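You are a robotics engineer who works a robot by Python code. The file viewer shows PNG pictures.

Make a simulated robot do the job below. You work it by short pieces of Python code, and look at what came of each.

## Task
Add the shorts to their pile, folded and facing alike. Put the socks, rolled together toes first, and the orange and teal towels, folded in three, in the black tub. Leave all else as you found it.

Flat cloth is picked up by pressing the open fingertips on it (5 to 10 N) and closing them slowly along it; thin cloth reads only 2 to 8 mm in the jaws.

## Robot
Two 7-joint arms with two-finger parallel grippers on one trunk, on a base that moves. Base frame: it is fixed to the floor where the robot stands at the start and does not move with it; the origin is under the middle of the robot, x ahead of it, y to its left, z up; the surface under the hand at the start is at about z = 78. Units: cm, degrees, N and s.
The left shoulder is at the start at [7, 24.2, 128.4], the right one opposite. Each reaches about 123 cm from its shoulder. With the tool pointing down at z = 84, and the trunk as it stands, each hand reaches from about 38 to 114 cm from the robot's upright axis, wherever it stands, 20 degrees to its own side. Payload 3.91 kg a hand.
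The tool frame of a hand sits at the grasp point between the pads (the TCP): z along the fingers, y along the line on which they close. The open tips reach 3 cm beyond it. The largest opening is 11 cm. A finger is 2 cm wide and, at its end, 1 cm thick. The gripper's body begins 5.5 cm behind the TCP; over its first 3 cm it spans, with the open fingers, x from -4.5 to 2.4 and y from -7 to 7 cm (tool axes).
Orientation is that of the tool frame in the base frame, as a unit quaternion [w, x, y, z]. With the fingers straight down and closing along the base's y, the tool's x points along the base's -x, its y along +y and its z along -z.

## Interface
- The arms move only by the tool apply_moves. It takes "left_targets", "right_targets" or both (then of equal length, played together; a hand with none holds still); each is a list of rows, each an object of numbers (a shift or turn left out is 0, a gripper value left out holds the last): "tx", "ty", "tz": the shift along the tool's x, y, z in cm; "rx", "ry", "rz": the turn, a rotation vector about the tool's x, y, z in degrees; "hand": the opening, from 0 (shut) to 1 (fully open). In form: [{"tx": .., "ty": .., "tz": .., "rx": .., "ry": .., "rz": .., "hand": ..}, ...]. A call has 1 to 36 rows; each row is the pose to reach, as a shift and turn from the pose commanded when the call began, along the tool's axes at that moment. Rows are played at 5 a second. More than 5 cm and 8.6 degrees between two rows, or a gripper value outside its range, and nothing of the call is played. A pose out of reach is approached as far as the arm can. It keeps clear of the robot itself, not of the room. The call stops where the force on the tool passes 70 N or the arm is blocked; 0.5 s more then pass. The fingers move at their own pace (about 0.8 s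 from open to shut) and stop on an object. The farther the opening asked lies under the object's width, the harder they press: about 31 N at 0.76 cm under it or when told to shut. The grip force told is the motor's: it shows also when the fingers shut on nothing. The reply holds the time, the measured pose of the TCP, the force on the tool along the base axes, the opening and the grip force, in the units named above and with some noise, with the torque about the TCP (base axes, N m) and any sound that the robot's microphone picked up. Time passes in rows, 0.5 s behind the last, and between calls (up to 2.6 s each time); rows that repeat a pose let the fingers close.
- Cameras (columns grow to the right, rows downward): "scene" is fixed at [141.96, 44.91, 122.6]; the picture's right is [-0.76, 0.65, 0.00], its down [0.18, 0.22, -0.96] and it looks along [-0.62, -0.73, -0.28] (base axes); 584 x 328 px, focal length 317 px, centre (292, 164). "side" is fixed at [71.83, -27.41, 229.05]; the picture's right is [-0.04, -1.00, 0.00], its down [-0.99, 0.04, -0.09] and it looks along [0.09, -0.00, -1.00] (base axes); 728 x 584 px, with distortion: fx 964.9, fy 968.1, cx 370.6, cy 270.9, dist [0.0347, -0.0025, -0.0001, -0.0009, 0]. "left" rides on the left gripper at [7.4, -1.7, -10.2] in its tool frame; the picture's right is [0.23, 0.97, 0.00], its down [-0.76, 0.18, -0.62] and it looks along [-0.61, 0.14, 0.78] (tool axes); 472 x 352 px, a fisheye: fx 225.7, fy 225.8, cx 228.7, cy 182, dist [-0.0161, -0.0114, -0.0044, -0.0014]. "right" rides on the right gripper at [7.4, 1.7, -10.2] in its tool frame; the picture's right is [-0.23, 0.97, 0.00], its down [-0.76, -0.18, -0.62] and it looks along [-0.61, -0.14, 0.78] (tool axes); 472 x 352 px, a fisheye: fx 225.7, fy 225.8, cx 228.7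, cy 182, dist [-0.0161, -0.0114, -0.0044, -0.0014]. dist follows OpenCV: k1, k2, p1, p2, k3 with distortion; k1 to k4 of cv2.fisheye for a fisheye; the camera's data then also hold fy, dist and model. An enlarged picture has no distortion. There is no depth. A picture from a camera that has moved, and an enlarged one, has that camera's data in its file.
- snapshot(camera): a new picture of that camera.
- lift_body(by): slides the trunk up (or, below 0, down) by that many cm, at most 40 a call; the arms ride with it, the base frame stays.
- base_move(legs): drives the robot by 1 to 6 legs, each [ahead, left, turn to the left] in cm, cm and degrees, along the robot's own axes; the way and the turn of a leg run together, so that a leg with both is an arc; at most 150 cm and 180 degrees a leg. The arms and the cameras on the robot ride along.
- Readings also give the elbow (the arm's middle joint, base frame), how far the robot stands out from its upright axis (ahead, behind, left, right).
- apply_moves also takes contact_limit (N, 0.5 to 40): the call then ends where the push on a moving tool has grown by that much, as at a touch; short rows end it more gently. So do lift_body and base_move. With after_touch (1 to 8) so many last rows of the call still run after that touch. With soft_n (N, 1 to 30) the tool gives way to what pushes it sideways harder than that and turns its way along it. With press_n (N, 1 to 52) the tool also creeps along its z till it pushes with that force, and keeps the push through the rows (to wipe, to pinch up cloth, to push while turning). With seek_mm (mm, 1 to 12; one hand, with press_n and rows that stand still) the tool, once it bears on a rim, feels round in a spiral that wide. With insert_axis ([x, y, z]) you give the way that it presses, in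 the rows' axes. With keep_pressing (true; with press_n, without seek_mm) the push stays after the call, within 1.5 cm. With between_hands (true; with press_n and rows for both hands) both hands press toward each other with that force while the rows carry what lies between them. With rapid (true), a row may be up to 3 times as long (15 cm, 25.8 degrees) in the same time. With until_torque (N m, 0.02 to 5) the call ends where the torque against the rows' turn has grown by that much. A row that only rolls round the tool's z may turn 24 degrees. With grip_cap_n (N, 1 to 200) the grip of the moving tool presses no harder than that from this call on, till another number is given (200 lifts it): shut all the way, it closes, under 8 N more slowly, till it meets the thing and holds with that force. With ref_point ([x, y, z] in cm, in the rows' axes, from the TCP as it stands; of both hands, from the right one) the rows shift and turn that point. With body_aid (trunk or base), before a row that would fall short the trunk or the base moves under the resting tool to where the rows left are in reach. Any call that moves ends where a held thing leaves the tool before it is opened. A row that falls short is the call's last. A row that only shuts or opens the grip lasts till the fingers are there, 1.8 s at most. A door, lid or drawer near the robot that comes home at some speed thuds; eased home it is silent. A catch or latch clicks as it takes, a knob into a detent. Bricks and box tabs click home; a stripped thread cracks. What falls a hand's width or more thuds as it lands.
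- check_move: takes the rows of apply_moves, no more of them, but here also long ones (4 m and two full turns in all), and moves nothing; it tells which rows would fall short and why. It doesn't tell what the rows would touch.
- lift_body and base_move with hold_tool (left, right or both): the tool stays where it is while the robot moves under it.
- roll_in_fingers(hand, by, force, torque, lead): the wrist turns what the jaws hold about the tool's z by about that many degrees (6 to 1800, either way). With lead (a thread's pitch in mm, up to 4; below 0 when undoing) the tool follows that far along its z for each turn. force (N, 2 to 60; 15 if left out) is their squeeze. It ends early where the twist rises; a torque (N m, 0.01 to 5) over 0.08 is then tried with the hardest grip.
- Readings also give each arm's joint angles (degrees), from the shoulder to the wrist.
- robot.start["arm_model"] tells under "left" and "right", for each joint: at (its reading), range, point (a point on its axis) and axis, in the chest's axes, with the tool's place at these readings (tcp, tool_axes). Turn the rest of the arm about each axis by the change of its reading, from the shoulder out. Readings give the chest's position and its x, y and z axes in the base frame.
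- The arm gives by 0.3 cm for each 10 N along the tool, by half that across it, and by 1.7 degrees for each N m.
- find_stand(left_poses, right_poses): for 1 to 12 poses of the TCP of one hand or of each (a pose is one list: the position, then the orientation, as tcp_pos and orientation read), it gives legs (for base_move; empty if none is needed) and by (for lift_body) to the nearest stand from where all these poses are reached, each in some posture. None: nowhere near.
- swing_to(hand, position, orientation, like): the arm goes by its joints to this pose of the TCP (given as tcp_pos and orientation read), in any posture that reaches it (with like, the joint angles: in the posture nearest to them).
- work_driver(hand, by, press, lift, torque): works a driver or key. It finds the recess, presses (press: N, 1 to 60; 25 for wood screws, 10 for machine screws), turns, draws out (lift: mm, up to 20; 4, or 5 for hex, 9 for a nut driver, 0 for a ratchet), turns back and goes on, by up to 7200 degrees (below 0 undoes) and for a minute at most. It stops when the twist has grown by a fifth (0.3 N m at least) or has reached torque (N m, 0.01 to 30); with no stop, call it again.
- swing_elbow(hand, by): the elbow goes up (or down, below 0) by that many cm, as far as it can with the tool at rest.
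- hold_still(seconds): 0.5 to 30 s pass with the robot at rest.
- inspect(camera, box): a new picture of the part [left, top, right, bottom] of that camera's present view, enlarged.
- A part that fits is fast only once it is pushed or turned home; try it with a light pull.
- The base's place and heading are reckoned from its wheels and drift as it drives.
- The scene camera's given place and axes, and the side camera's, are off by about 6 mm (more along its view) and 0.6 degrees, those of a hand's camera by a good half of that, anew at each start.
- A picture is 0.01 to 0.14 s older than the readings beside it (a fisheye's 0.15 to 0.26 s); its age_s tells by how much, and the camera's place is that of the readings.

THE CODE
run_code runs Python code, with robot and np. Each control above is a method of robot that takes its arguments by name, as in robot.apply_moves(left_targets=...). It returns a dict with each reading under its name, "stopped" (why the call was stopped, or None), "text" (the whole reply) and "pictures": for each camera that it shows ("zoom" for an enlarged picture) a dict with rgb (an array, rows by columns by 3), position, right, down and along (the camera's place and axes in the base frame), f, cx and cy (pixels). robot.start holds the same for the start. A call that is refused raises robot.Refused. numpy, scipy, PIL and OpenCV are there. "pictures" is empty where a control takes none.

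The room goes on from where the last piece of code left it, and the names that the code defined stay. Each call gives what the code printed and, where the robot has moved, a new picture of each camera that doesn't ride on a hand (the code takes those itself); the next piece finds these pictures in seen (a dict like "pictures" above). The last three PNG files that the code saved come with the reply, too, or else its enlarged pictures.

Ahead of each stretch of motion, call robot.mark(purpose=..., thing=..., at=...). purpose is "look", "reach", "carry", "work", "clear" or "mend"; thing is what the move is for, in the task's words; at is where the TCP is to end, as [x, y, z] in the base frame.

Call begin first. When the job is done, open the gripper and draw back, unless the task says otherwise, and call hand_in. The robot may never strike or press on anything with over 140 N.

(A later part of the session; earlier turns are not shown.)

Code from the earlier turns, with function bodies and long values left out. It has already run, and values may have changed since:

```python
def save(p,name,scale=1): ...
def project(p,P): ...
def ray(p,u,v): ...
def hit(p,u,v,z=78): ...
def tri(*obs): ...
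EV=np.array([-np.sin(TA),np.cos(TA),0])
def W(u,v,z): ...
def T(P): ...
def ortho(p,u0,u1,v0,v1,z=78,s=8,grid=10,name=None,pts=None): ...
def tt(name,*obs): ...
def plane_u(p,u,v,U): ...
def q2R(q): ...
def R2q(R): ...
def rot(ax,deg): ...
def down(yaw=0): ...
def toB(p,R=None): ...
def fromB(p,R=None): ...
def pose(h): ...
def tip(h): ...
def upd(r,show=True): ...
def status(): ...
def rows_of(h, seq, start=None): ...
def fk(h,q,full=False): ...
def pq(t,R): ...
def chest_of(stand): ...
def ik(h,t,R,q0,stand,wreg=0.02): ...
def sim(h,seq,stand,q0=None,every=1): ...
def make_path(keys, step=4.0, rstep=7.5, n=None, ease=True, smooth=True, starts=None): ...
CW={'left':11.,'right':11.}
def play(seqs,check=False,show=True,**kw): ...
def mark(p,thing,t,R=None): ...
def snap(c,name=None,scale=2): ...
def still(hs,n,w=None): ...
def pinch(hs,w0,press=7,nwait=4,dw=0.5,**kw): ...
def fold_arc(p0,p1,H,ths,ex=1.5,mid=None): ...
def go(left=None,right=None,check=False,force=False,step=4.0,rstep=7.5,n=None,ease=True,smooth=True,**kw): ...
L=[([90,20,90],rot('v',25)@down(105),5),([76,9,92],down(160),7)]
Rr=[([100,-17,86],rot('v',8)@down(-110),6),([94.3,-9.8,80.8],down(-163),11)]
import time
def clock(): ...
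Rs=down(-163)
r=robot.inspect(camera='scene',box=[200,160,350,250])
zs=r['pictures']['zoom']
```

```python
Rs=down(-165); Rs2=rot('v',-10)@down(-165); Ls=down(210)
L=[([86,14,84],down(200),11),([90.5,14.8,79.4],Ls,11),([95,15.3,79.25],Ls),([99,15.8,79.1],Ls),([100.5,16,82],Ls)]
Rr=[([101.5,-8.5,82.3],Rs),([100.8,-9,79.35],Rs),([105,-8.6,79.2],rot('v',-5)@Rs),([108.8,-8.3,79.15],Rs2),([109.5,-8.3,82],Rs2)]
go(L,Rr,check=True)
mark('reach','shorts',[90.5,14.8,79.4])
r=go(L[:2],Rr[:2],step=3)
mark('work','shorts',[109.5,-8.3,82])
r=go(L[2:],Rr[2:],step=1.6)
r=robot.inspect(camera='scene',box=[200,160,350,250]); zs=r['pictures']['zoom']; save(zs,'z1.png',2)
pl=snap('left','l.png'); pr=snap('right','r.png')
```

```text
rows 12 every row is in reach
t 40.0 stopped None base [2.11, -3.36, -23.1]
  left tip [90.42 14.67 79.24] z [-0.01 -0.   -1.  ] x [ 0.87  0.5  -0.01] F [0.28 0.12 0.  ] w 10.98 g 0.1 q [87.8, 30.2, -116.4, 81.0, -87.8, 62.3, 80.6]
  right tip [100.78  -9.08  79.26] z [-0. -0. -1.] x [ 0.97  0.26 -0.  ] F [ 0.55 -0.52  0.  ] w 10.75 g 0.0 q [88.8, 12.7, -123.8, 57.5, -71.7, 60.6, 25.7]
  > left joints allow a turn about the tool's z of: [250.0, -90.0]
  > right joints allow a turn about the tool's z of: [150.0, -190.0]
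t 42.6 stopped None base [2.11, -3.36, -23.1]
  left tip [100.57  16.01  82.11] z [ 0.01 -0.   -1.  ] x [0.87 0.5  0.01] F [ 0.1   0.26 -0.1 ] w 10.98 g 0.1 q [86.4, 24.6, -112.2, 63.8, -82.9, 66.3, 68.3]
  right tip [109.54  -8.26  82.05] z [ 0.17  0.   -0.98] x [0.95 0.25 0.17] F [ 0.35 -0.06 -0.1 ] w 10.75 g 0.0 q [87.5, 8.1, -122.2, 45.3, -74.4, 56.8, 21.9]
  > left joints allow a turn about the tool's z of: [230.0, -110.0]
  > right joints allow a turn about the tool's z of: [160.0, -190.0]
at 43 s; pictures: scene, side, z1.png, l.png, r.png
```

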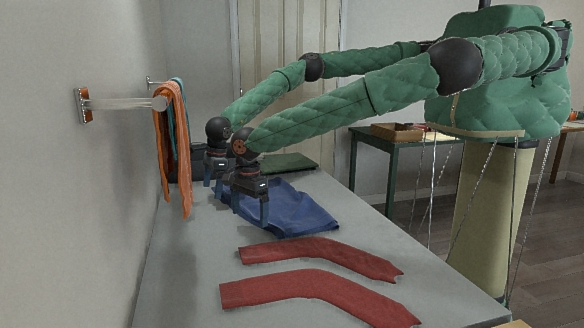

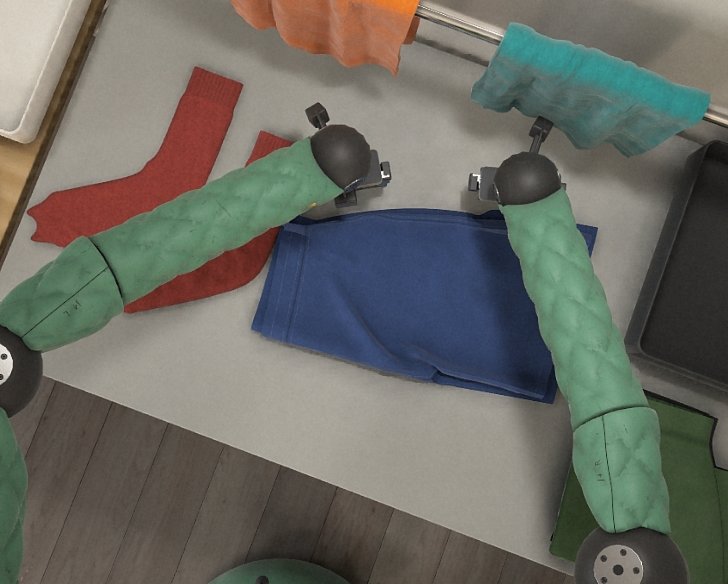

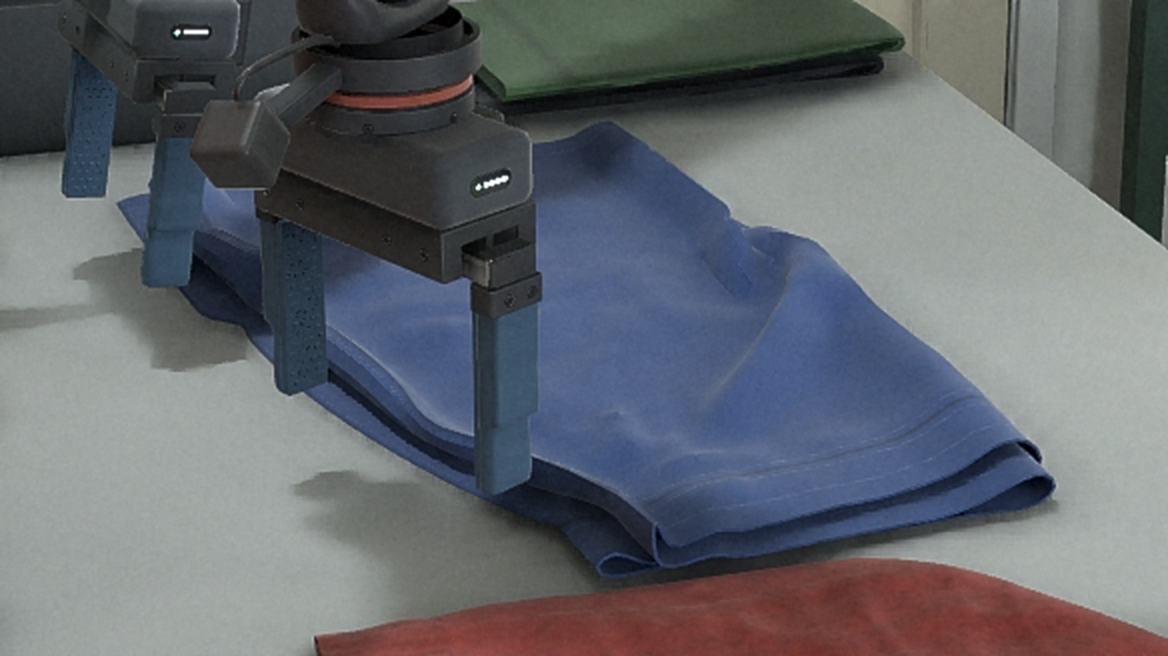

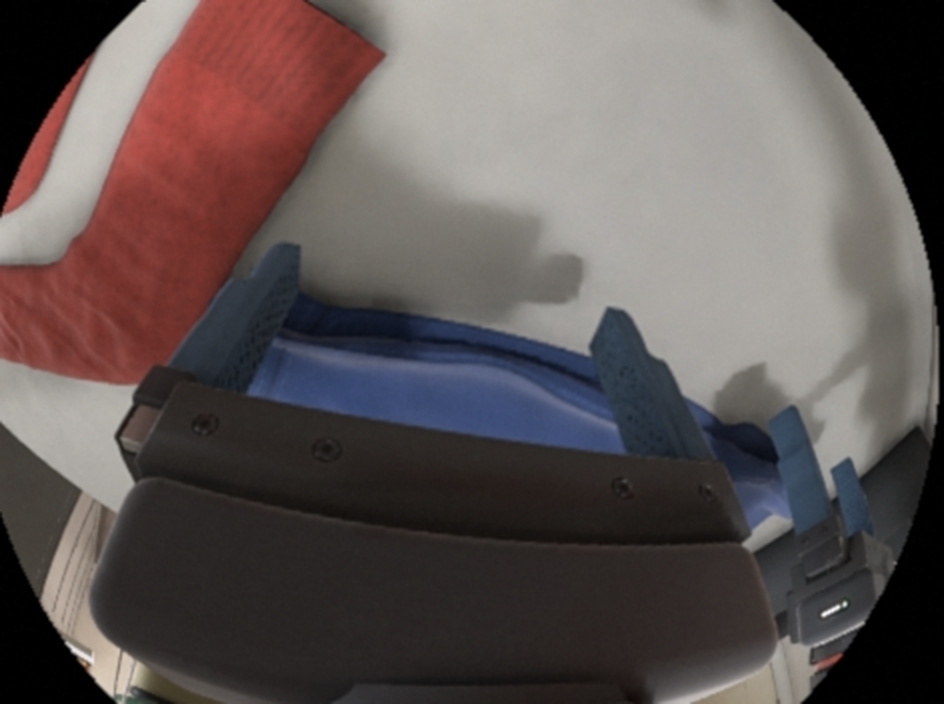

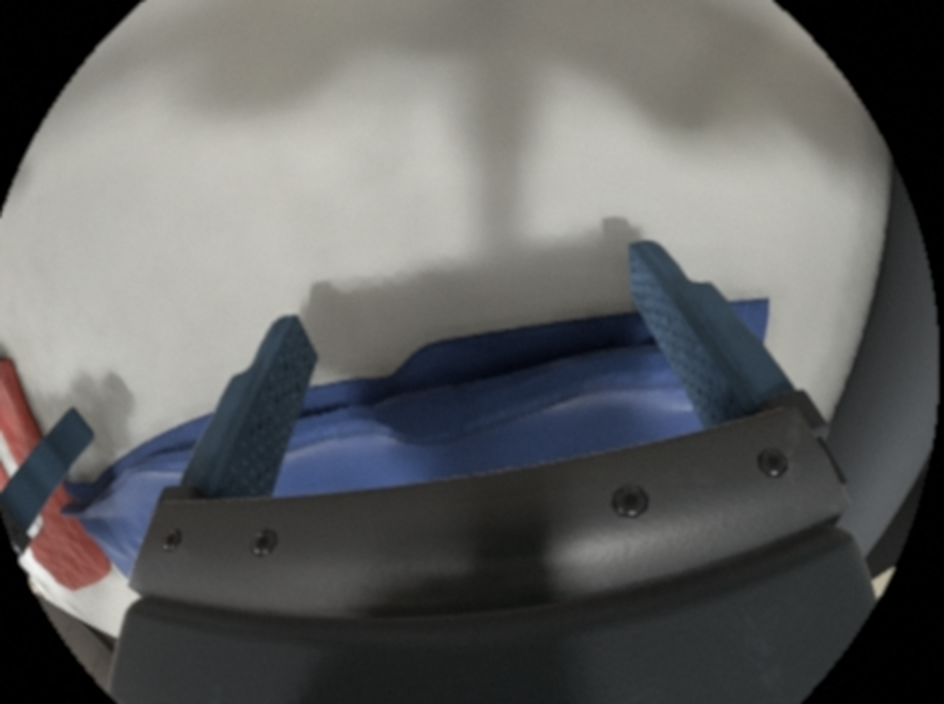

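```python
Lg=down(185); Rg=down(-175)
L=[([92,7,85],down(197),9),([82,-4.5,83],Lg,7.5),([82,-4.5,80.3],Lg)]
Rr=[([106,-6,84.5],down(-170),9),([99.6,-3.0,83],Rg,7.5),([99.6,-3.0,80.3],Rg)]
mark('reach','shorts',[99.6,-3,78.6])
r=go(L,Rr,step=3.5)
r=upd(robot.apply_moves(**still(['left','right'],7),press_n=8))
pl=snap('left','l.png'); pr=snap('right','r.png')
r=robot.inspect(camera='scene',box=[200,160,350,250]); zs=r['pictures']['zoom']; save(zs,'z1.png',2)
```

```text
t 46.1 stopped None base [2.11, -3.37, -23.1]
  left tip [81.94 -4.45 80.23] z [-0.  0. -1.] x [ 1.    0.08 -0.  ] F [0.51 0.33 0.2 ] w 7.6 g 0.0 q [88.6, 18.5, -116.2, 88.6, -91.6, 63.4, 75.5]
  right tip [99.57 -3.05 80.19] z [ 0.01  0.   -1.  ] x [1.   0.09 0.01] F [ 0.46  0.2  -0.2 ] w 7.6 g 0.1 q [89.6, 9.1, -123.7, 58.2, -71.7, 60.8, 39.8]
  > left joints allow a turn about the tool's z of: [240.0, -100.0]
  > right joints allow a turn about the tool's z of: [140.0, -210.0]
t 48.1 stopped None base [2.11, -3.36, -23.1]
  left tip [81.94 -4.44 78.46] z [-0.  0. -1.] x [ 1.    0.08 -0.  ] F [-0.38  1.14  6.2 ] w 7.52 g 0.0 q [87.2, 18.1, -116.4, 87.2, -92.0, 62.6, 74.9]
  right tip [99.57 -3.   78.46] z [ 0.01  0.   -1.  ] x [1.   0.09 0.01] F [-0.98 -0.75  8.4 ] w 7.49 g 0.0 q [88.0, 8.4, -123.7, 56.2, -71.9, 60.4, 38.9]
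  > left joints allow a turn about the tool's z of: [240.0, -100.0]
  > right joints allow a turn about the tool's z of: [140.0, -210.0]
at 48 s; pictures: scene, side, l.png, r.png, z1.png
```

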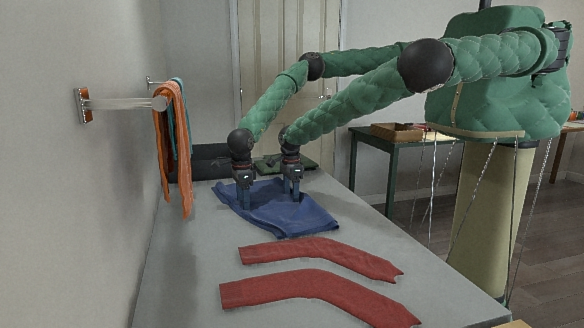

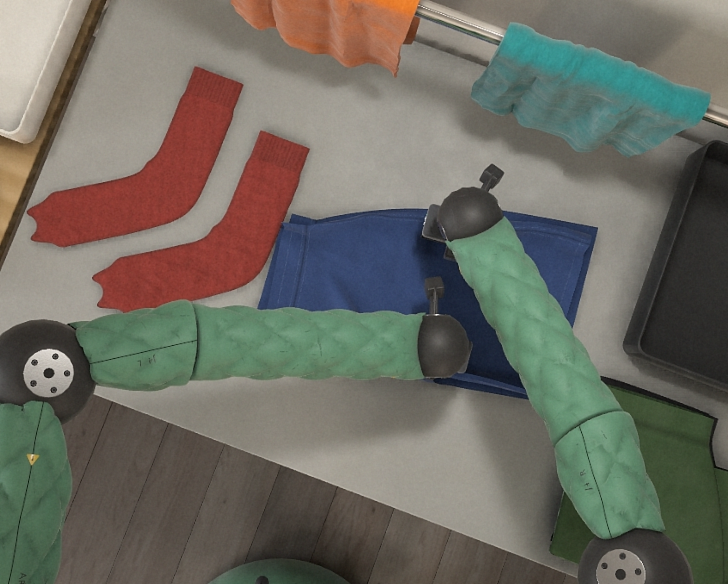

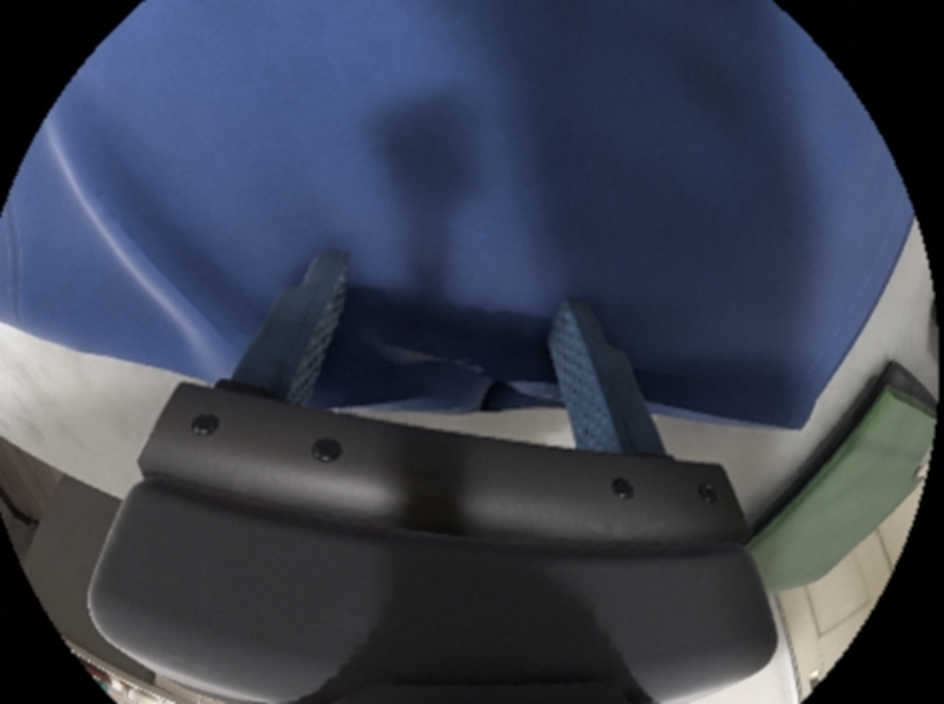

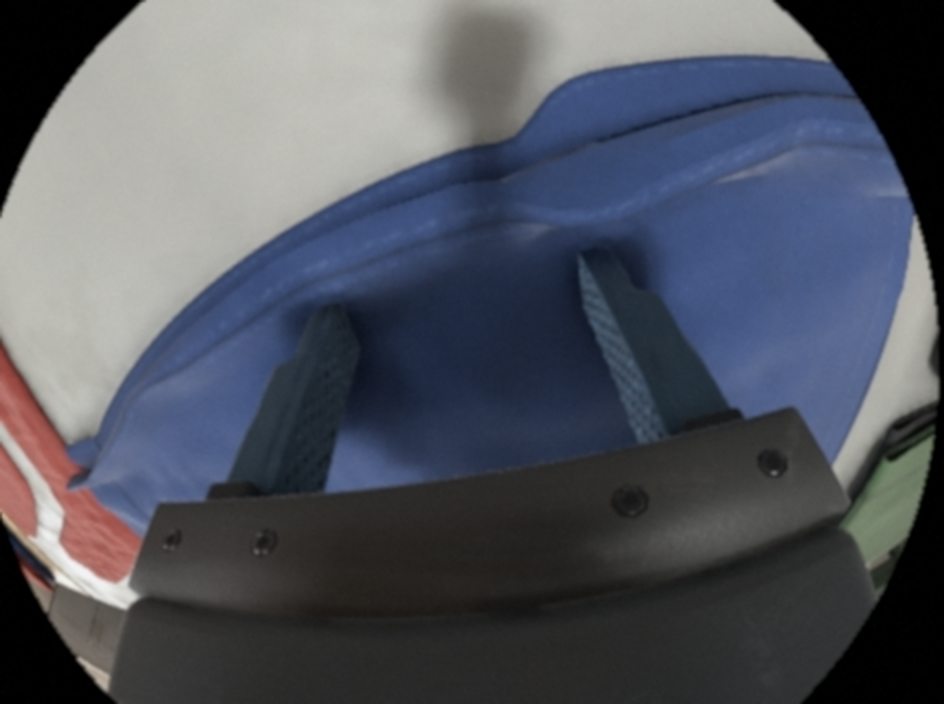

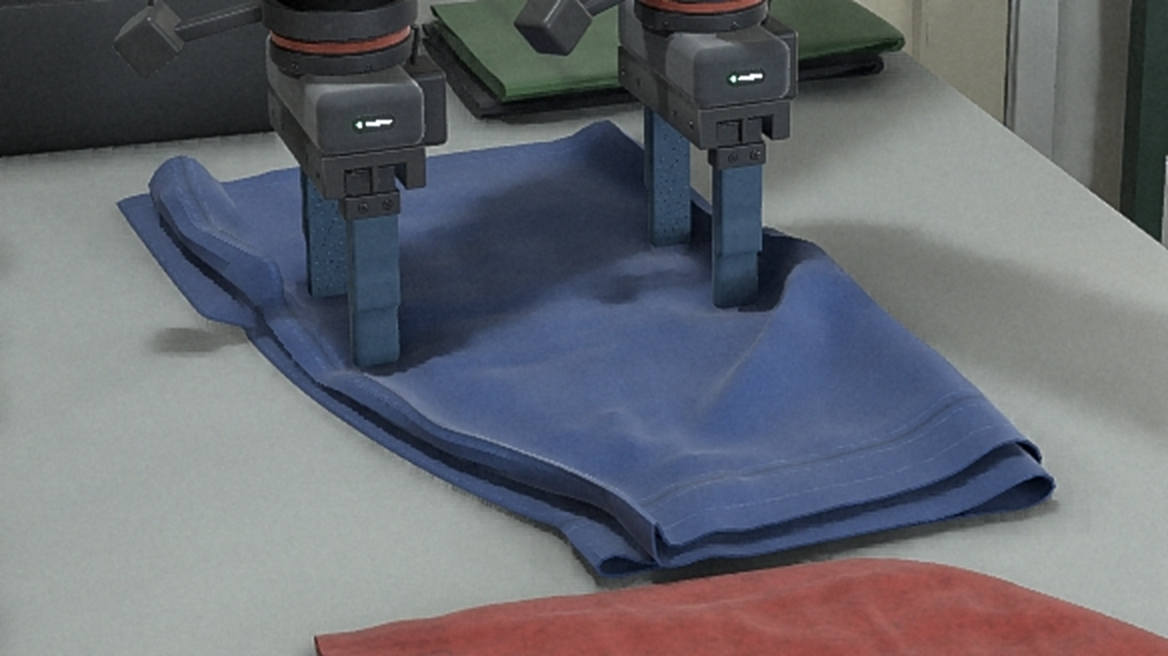

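```python
def pinch(hs,w0,press=7,nwait=0,dw=1.0,**kw):
    ws=[w0]*nwait+list(np.arange(w0-dw,0.9,-dw))+[0]
    r=robot.apply_moves(**still(hs,len(ws),ws),press_n=press,**kw)
    for h in hs: CW[h]=0
    return upd(r)
r=pinch(['left','right'],7.5,press=8,dw=0.9)
pl=snap('left','l.png'); pr=snap('right','r.png')
r=robot.inspect(camera='scene',box=[200,160,350,250]); zs=r['pictures']['zoom']; save(zs,'z1.png',2)
```

```text
t 52.1 stopped None base [2.11, -3.37, -23.1]
  left tip [82.07 -4.38 78.45] z [ 0.  0. -1.] x [1.   0.08 0.  ] F [1.85 1.02 7.2 ] w 0.99 g 29.3 q [87.1, 18.2, -116.3, 87.1, -92.2, 62.6, 74.9]
  right tip [99.62 -2.93 78.64] z [ 0.  0. -1.] x [1.   0.09 0.  ] F [-0.13 -1.47 10.4 ] w 1.22 g 29.7 q [88.0, 8.3, -123.5, 56.1, -71.9, 60.7, 38.9]
  > left joints allow a turn about the tool's z of: [240.0, -100.0]
  > right joints allow a turn about the tool's z of: [140.0, -210.0]
at 53 s; pictures: scene, side, l.png, r.png, z1.png
```

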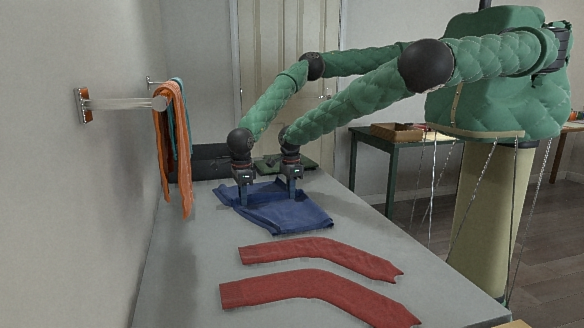

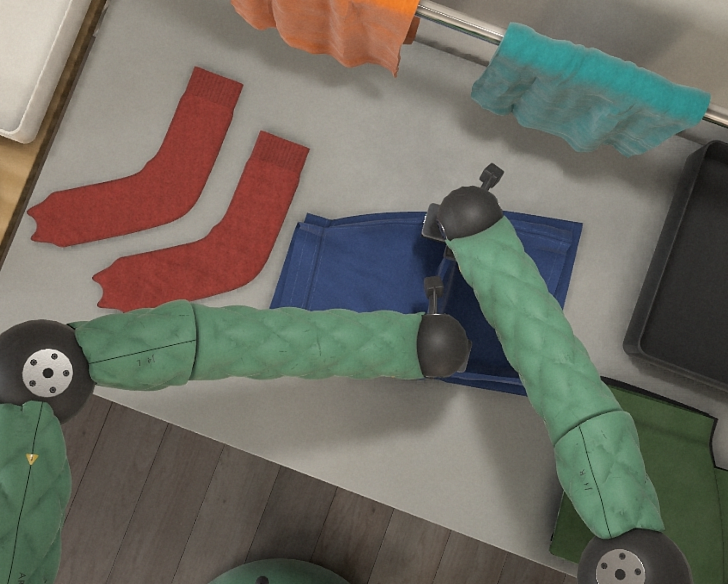

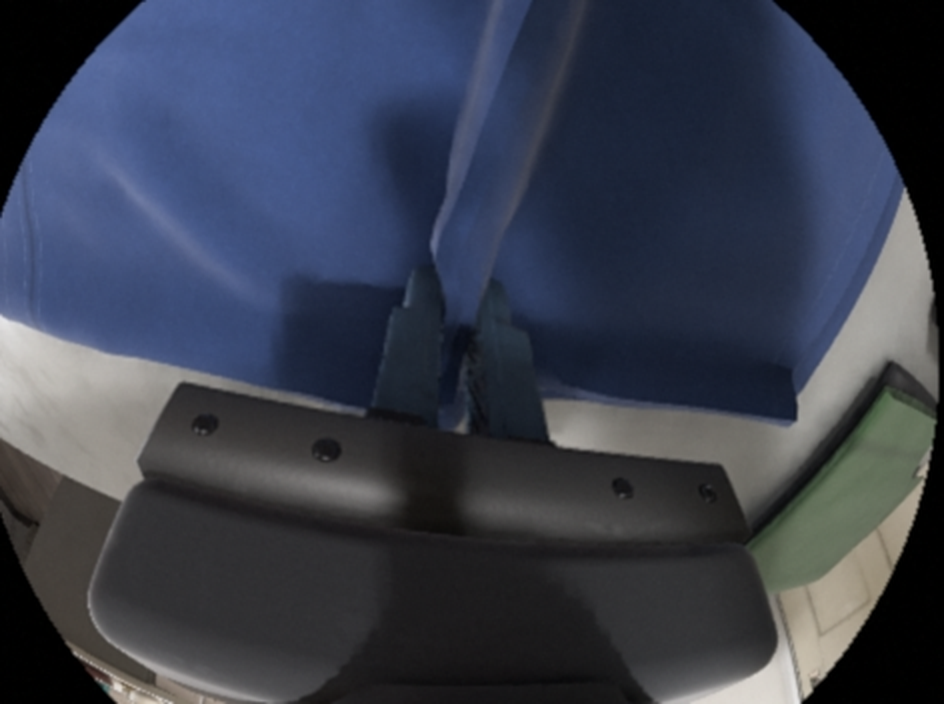

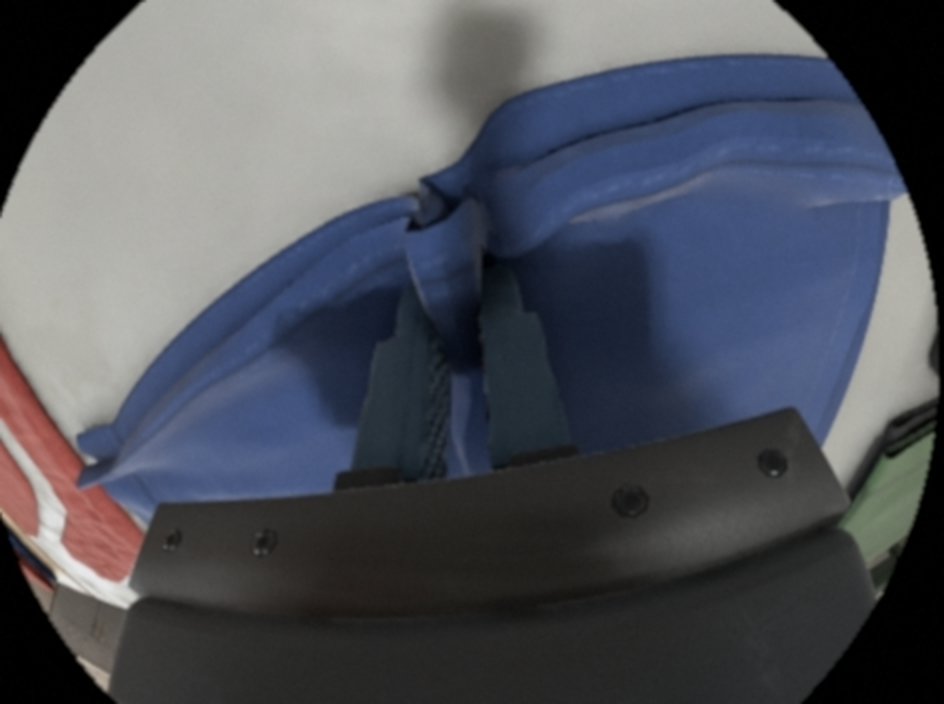

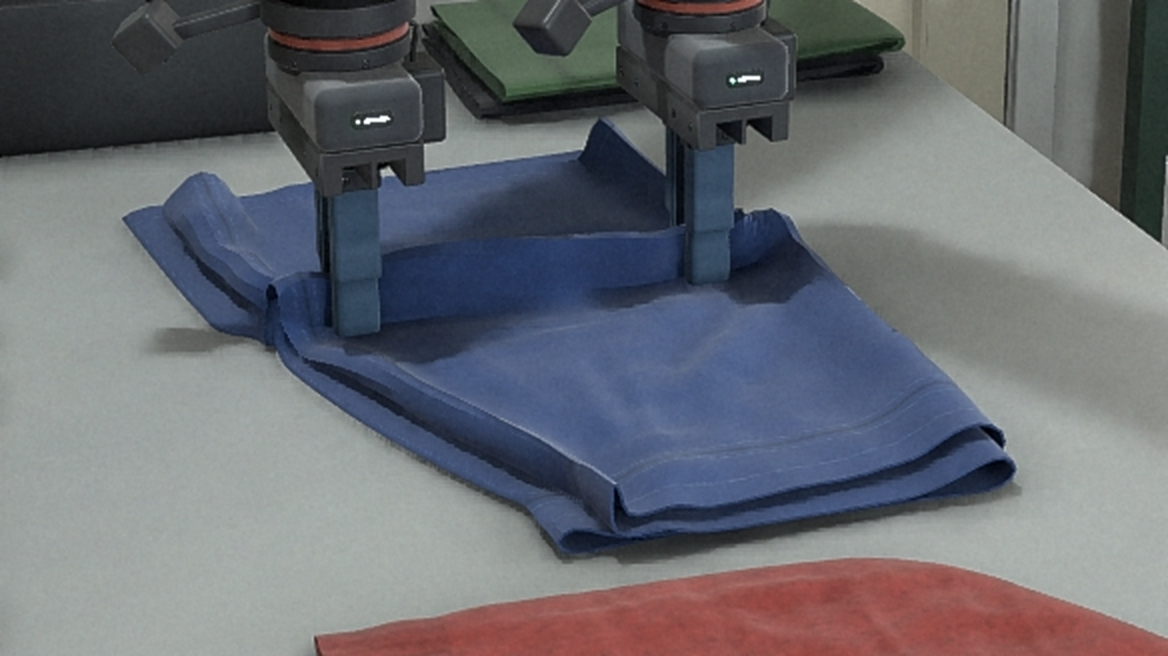

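```python
mark('carry','shorts',[95,-5,108])
a=tip('left'); b=tip('right')
L=[(a+[0,0,8],Lg),(a+[-3,-1,30],Lg)]; Rr=[(b+[0,0,8],Rg),(b+[-2.7,-1,30],Rg)]
r=go(L,Rr,step=2.8)
r=robot.inspect(camera='scene',box=[180,70,380,240]); zs=r['pictures']['zoom']; save(zs,'z1.png',2)
pl=snap('left','l.png'); pr=snap('right','r.png')
```

```text
t 56.3 stopped None base [2.11, -3.37, -23.1]
  left tip [ 78.95  -5.45 108.17] z [-0. -0. -1.] x [ 1.    0.08 -0.  ] F [ 1.35  0.15 -1.6 ] w 0.95 g 28.9 q [105.2, 23.2, -106.7, 99.6, -78.4, 77.4, 77.8]
  right tip [ 96.78  -4.03 108.23] z [-0.  0. -1.] x [ 1.    0.09 -0.  ] F [-0.92 -0.4  -1.5 ] w 1.06 g 25.7 q [107.9, 16.5, -118.0, 73.1, -66.7, 73.9, 44.3]
  > left joints allow a turn about the tool's z of: [250.0, -110.0]
  > right joints allow a turn about the tool's z of: [140.0, -210.0]
at 57 s; pictures: scene, side, z1.png, l.png, r.png
```

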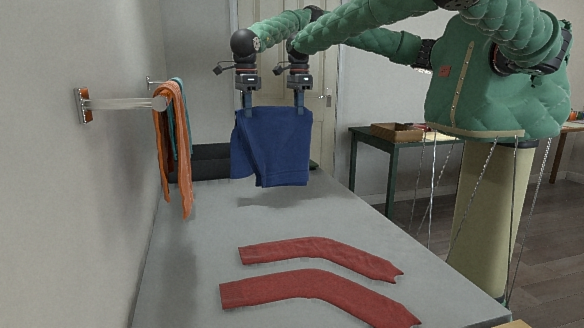

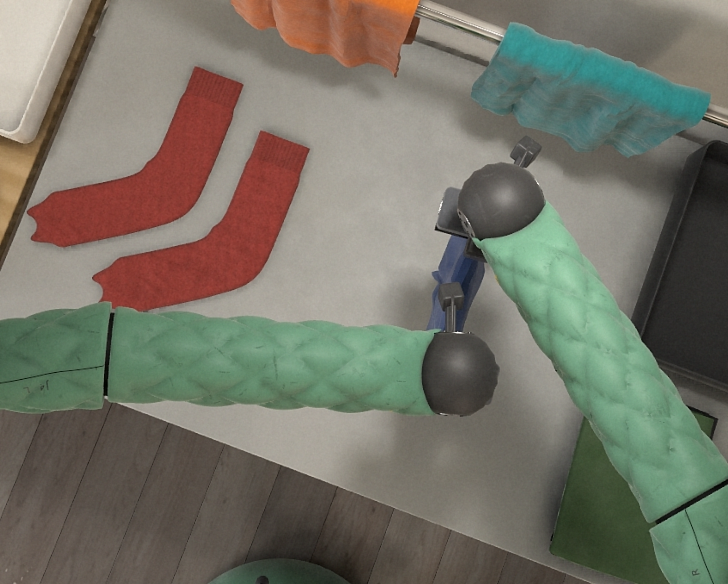

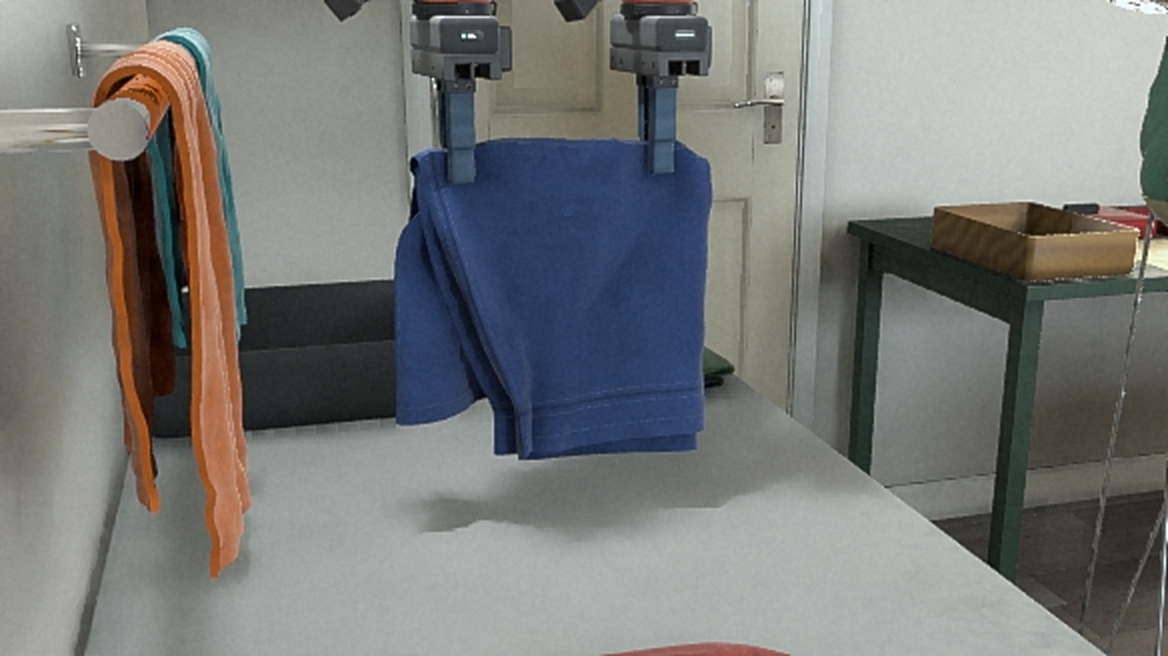

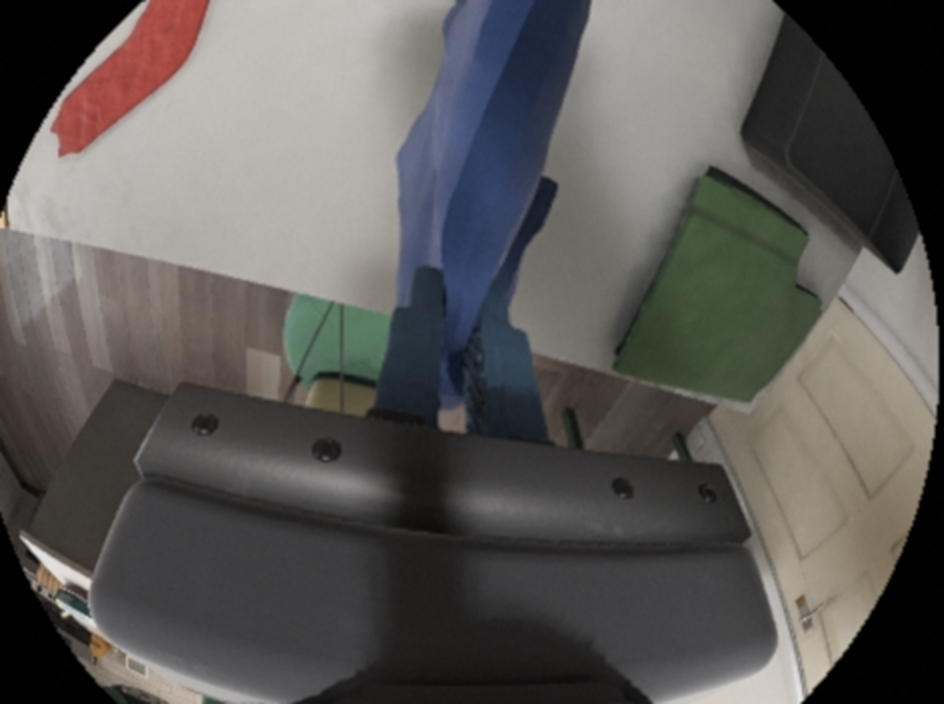

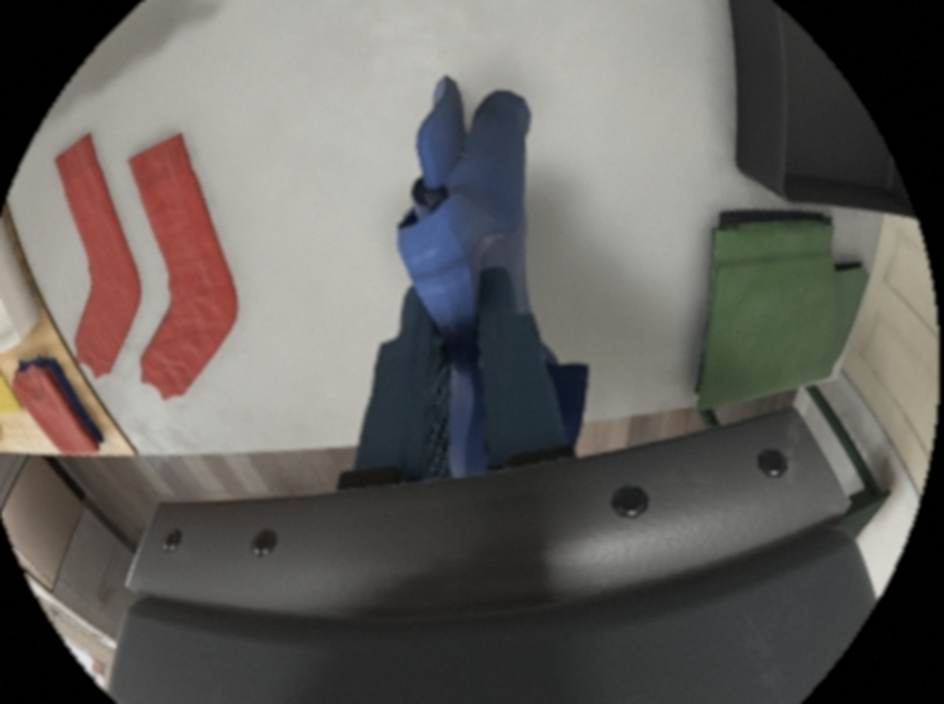

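```python
def plane_v(p,u,v,V):
    o,w=ray(p,u,v); t=(V-o@EV)/(w@EV); return T(o+t*w)
for nm,(x,y,V) in dict(waistL=(695,448,-4.5),waistR=(497,455,-2.5),hemR=(398,424,-5),topL=(708,160,-5.5),topR=(413,158,-3.5),tipL=(660,174,-4.2)).items(): print(nm,plane_v(zs,x/2,y/2,V))
SP=np.linalg.norm(tip('left')-tip('right')); print(SP)
def pair(c,ang,tilt=0,sp=None):
    sp=sp or SP
    d=np.array([np.cos(np.radians(ang)),np.sin(np.radians(ang)),0]); c=np.asarray(c,float)
    R=rot(d,tilt)@down(180+ang)
    return (c-d*sp/2,R),(c+d*sp/2,R)
K=[pair([84,-15,112],-25),pair([83,-32,113],-65),pair([86.8,-43.6,109],-87)]
K2=[pair([86.3,-43.7,106],-87,5),pair([80,-44.1,99.7],-87,20),pair([71,-44.7,90.8],-87,42),pair([63.3,-45.2,83],-87,60)]
print(K2[-1][0][1][:,2])
go([k[0] for k in K+K2],[k[1] for k in K+K2],check=True)
```

```text
waistL [75.34 -4.5  82.35]
waistR [94.54 -2.5  84.46]
hemR [102.73  -5.    87.34]
topL [ 74.18  -5.5  109.17]
topR [100.46  -3.5  110.49]
tipL [ 79.09  -4.2  108.28]
17.885016780334528
[ 0.86  0.05 -0.5 ]
rows 26 right hand would fall short: row 24 (row 24: joint 5 at its end (1 is at the shoulder); short by 3.6 cm and 5.0 degrees; another posture of the arm reaches the last pose; with body_aid the robot looks for a place from which the rows are in reach)
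at 60 s; pictures: scene, side
```

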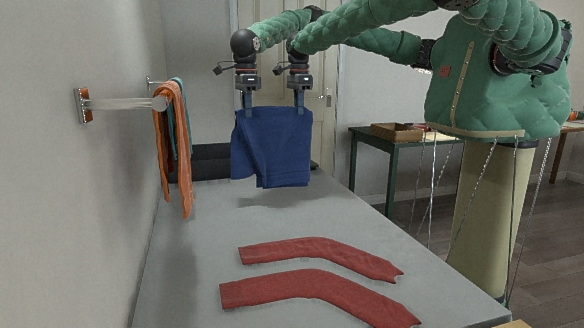

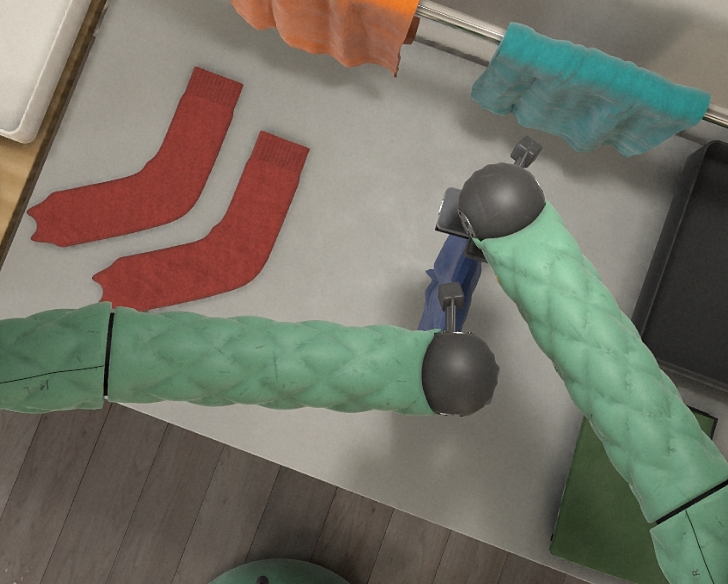

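```python
K2=[pair([86.3,-43.7,106],-87,4),pair([80,-44.1,99.7],-87,16),pair([71,-44.7,90.8],-87,32),pair([63.3,-45.2,83],-87,42)]
go([k[0] for k in K+K2],[k[1] for k in K+K2],check=True)
mark('carry','shorts',[86.8,-52.5,109])
r=go([k[0] for k in K],[k[1] for k in K],step=3.2,rstep=6)
r=robot.inspect(camera='scene',box=[200,80,360,190]); zs=r['pictures']['zoom']; save(zs,'z1.png',2)
pl=snap('left','l.png'); pr=snap('right','r.png')
```

```text
rows 26 every row is in reach
t 64.7 stopped None base [2.11, -3.37, -23.2]
  left tip [ 86.46 -34.73 108.86] z [ 0.  0. -1.] x [ 0.06 -1.   -0.  ] F [ 0.15 -0.59 -0.9 ] w 0.61 g 18.0 q [97.4, -8.4, -98.2, 60.5, -79.7, 85.1, -18.9]
  right tip [ 87.08 -52.57 108.95] z [ 0.01  0.   -1.  ] x [ 0.05 -1.    0.  ] F [ 0.36  0.92 -1.5 ] w 0.99 g 23.2 q [116.5, 57.2, -124.8, 88.9, -76.2, 77.7, 113.6]
  > left joints allow a turn about the tool's z of: [150.0, -200.0]
  > right joints allow a turn about the tool's z of: [60.0, -280.0]
at 65 s; pictures: scene, side, z1.png, l.png, r.png
```

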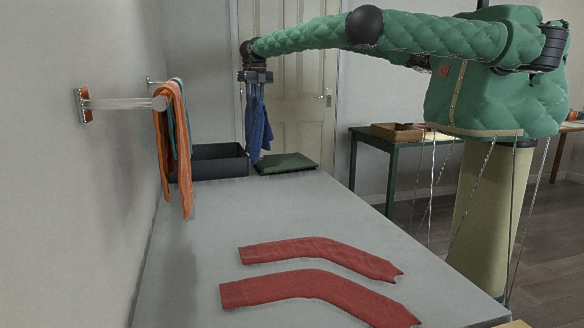

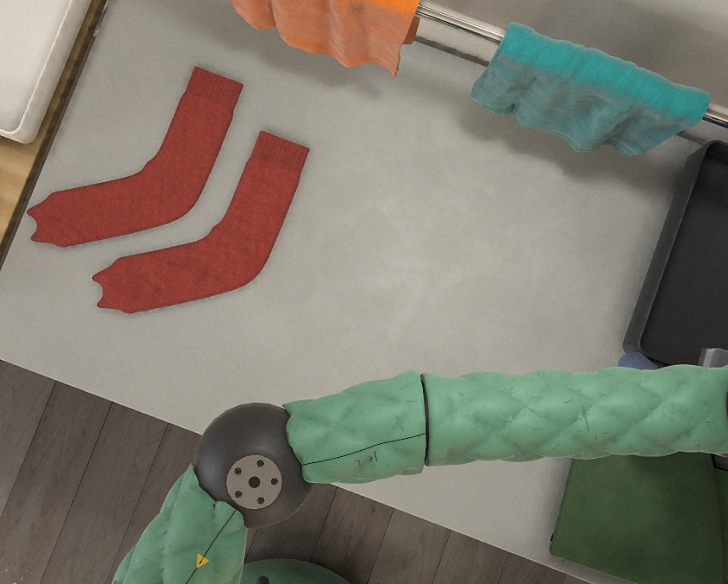

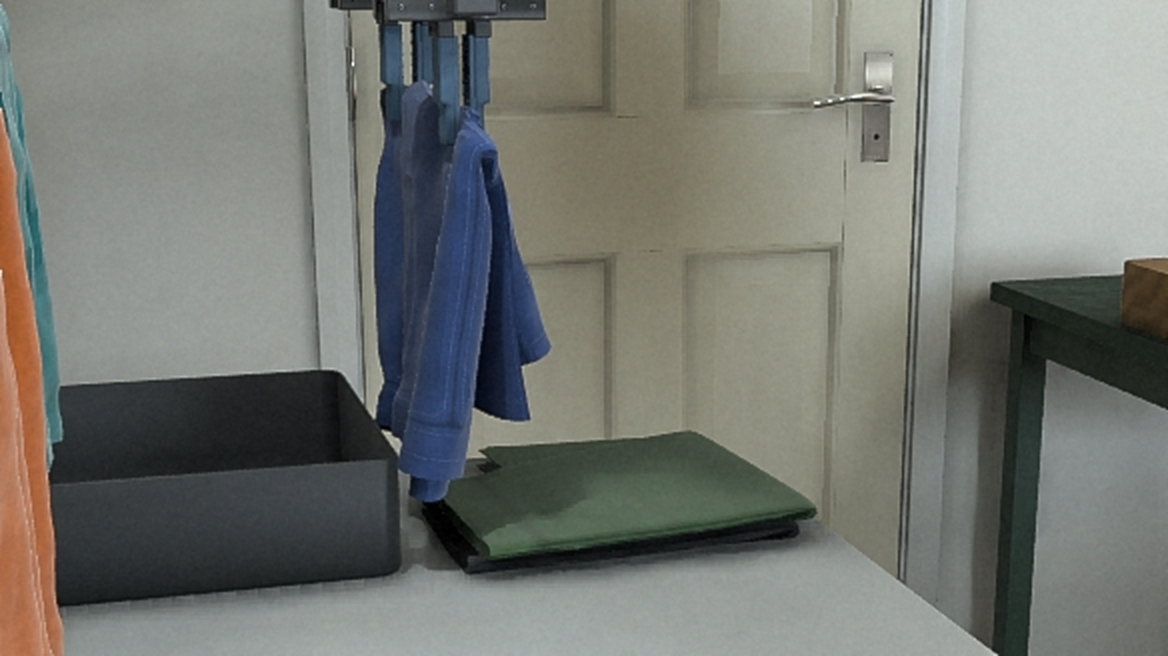

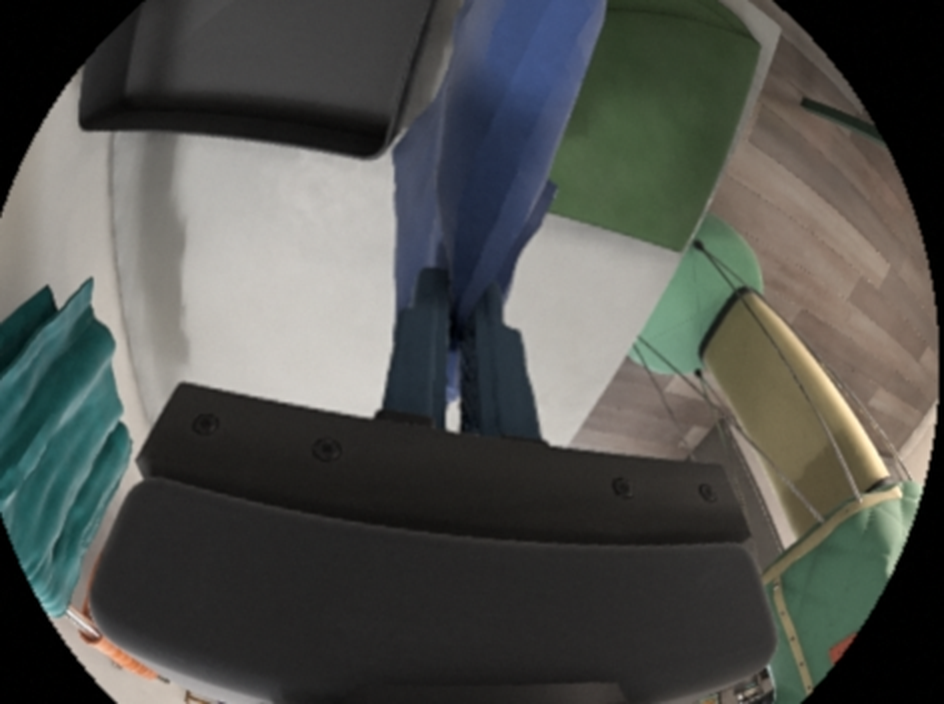

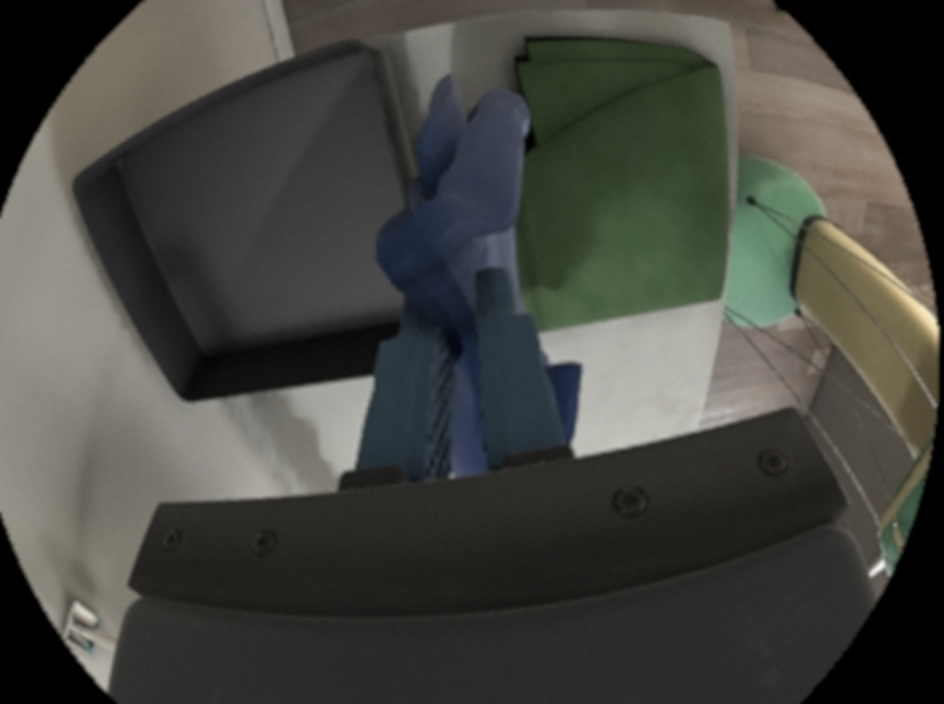

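```python
K2=[pair([86.2,-43.8,105.5],-87,3),pair([83,-44.1,102.3],-87,9),pair([77.8,-44.5,98.4],-87,19),pair([70.5,-45,91.5],-87,32),pair([65,-45.4,85.5],-87,41)]
mark('carry','shorts',[63.3,-54,83])
r=go([k[0] for k in K2],[k[1] for k in K2],step=2.2,rstep=6)
r=robot.inspect(camera='scene',box=[230,120,350,195]); zs=r['pictures']['zoom']; save(zs,'z1.png',2)
pl=snap('left','l.png'); pr=snap('right','r.png')
```

```text
t 69.5 stopped None base [2.11, -3.37, -23.1]
  left tip [ 64.44 -36.35  85.58] z [ 0.65  0.03 -0.76] x [ 0.04 -1.   -0.  ] F [ 1.79 -1.62  1.4 ] w 0.61 g 17.3 q [89.6, -13.9, -118.5, 96.4, -131.5, 82.7, 35.8]
  right tip [ 65.27 -54.3   85.68] z [ 0.65  0.04 -0.76] x [ 0.05 -1.    0.  ] F [ 0.85  2.33 -0.6 ] w 0.99 g 23.2 q [89.1, 88.8, -122.2, 124.6, -153.3, 36.9, 156.8]
  > left joints allow a turn about the tool's z of: [70.0, -160.0]
  > right joints allow a turn about the tool's z of: [10.0, -330.0]
at 70 s; pictures: scene, side, z1.png, l.png, r.png
```

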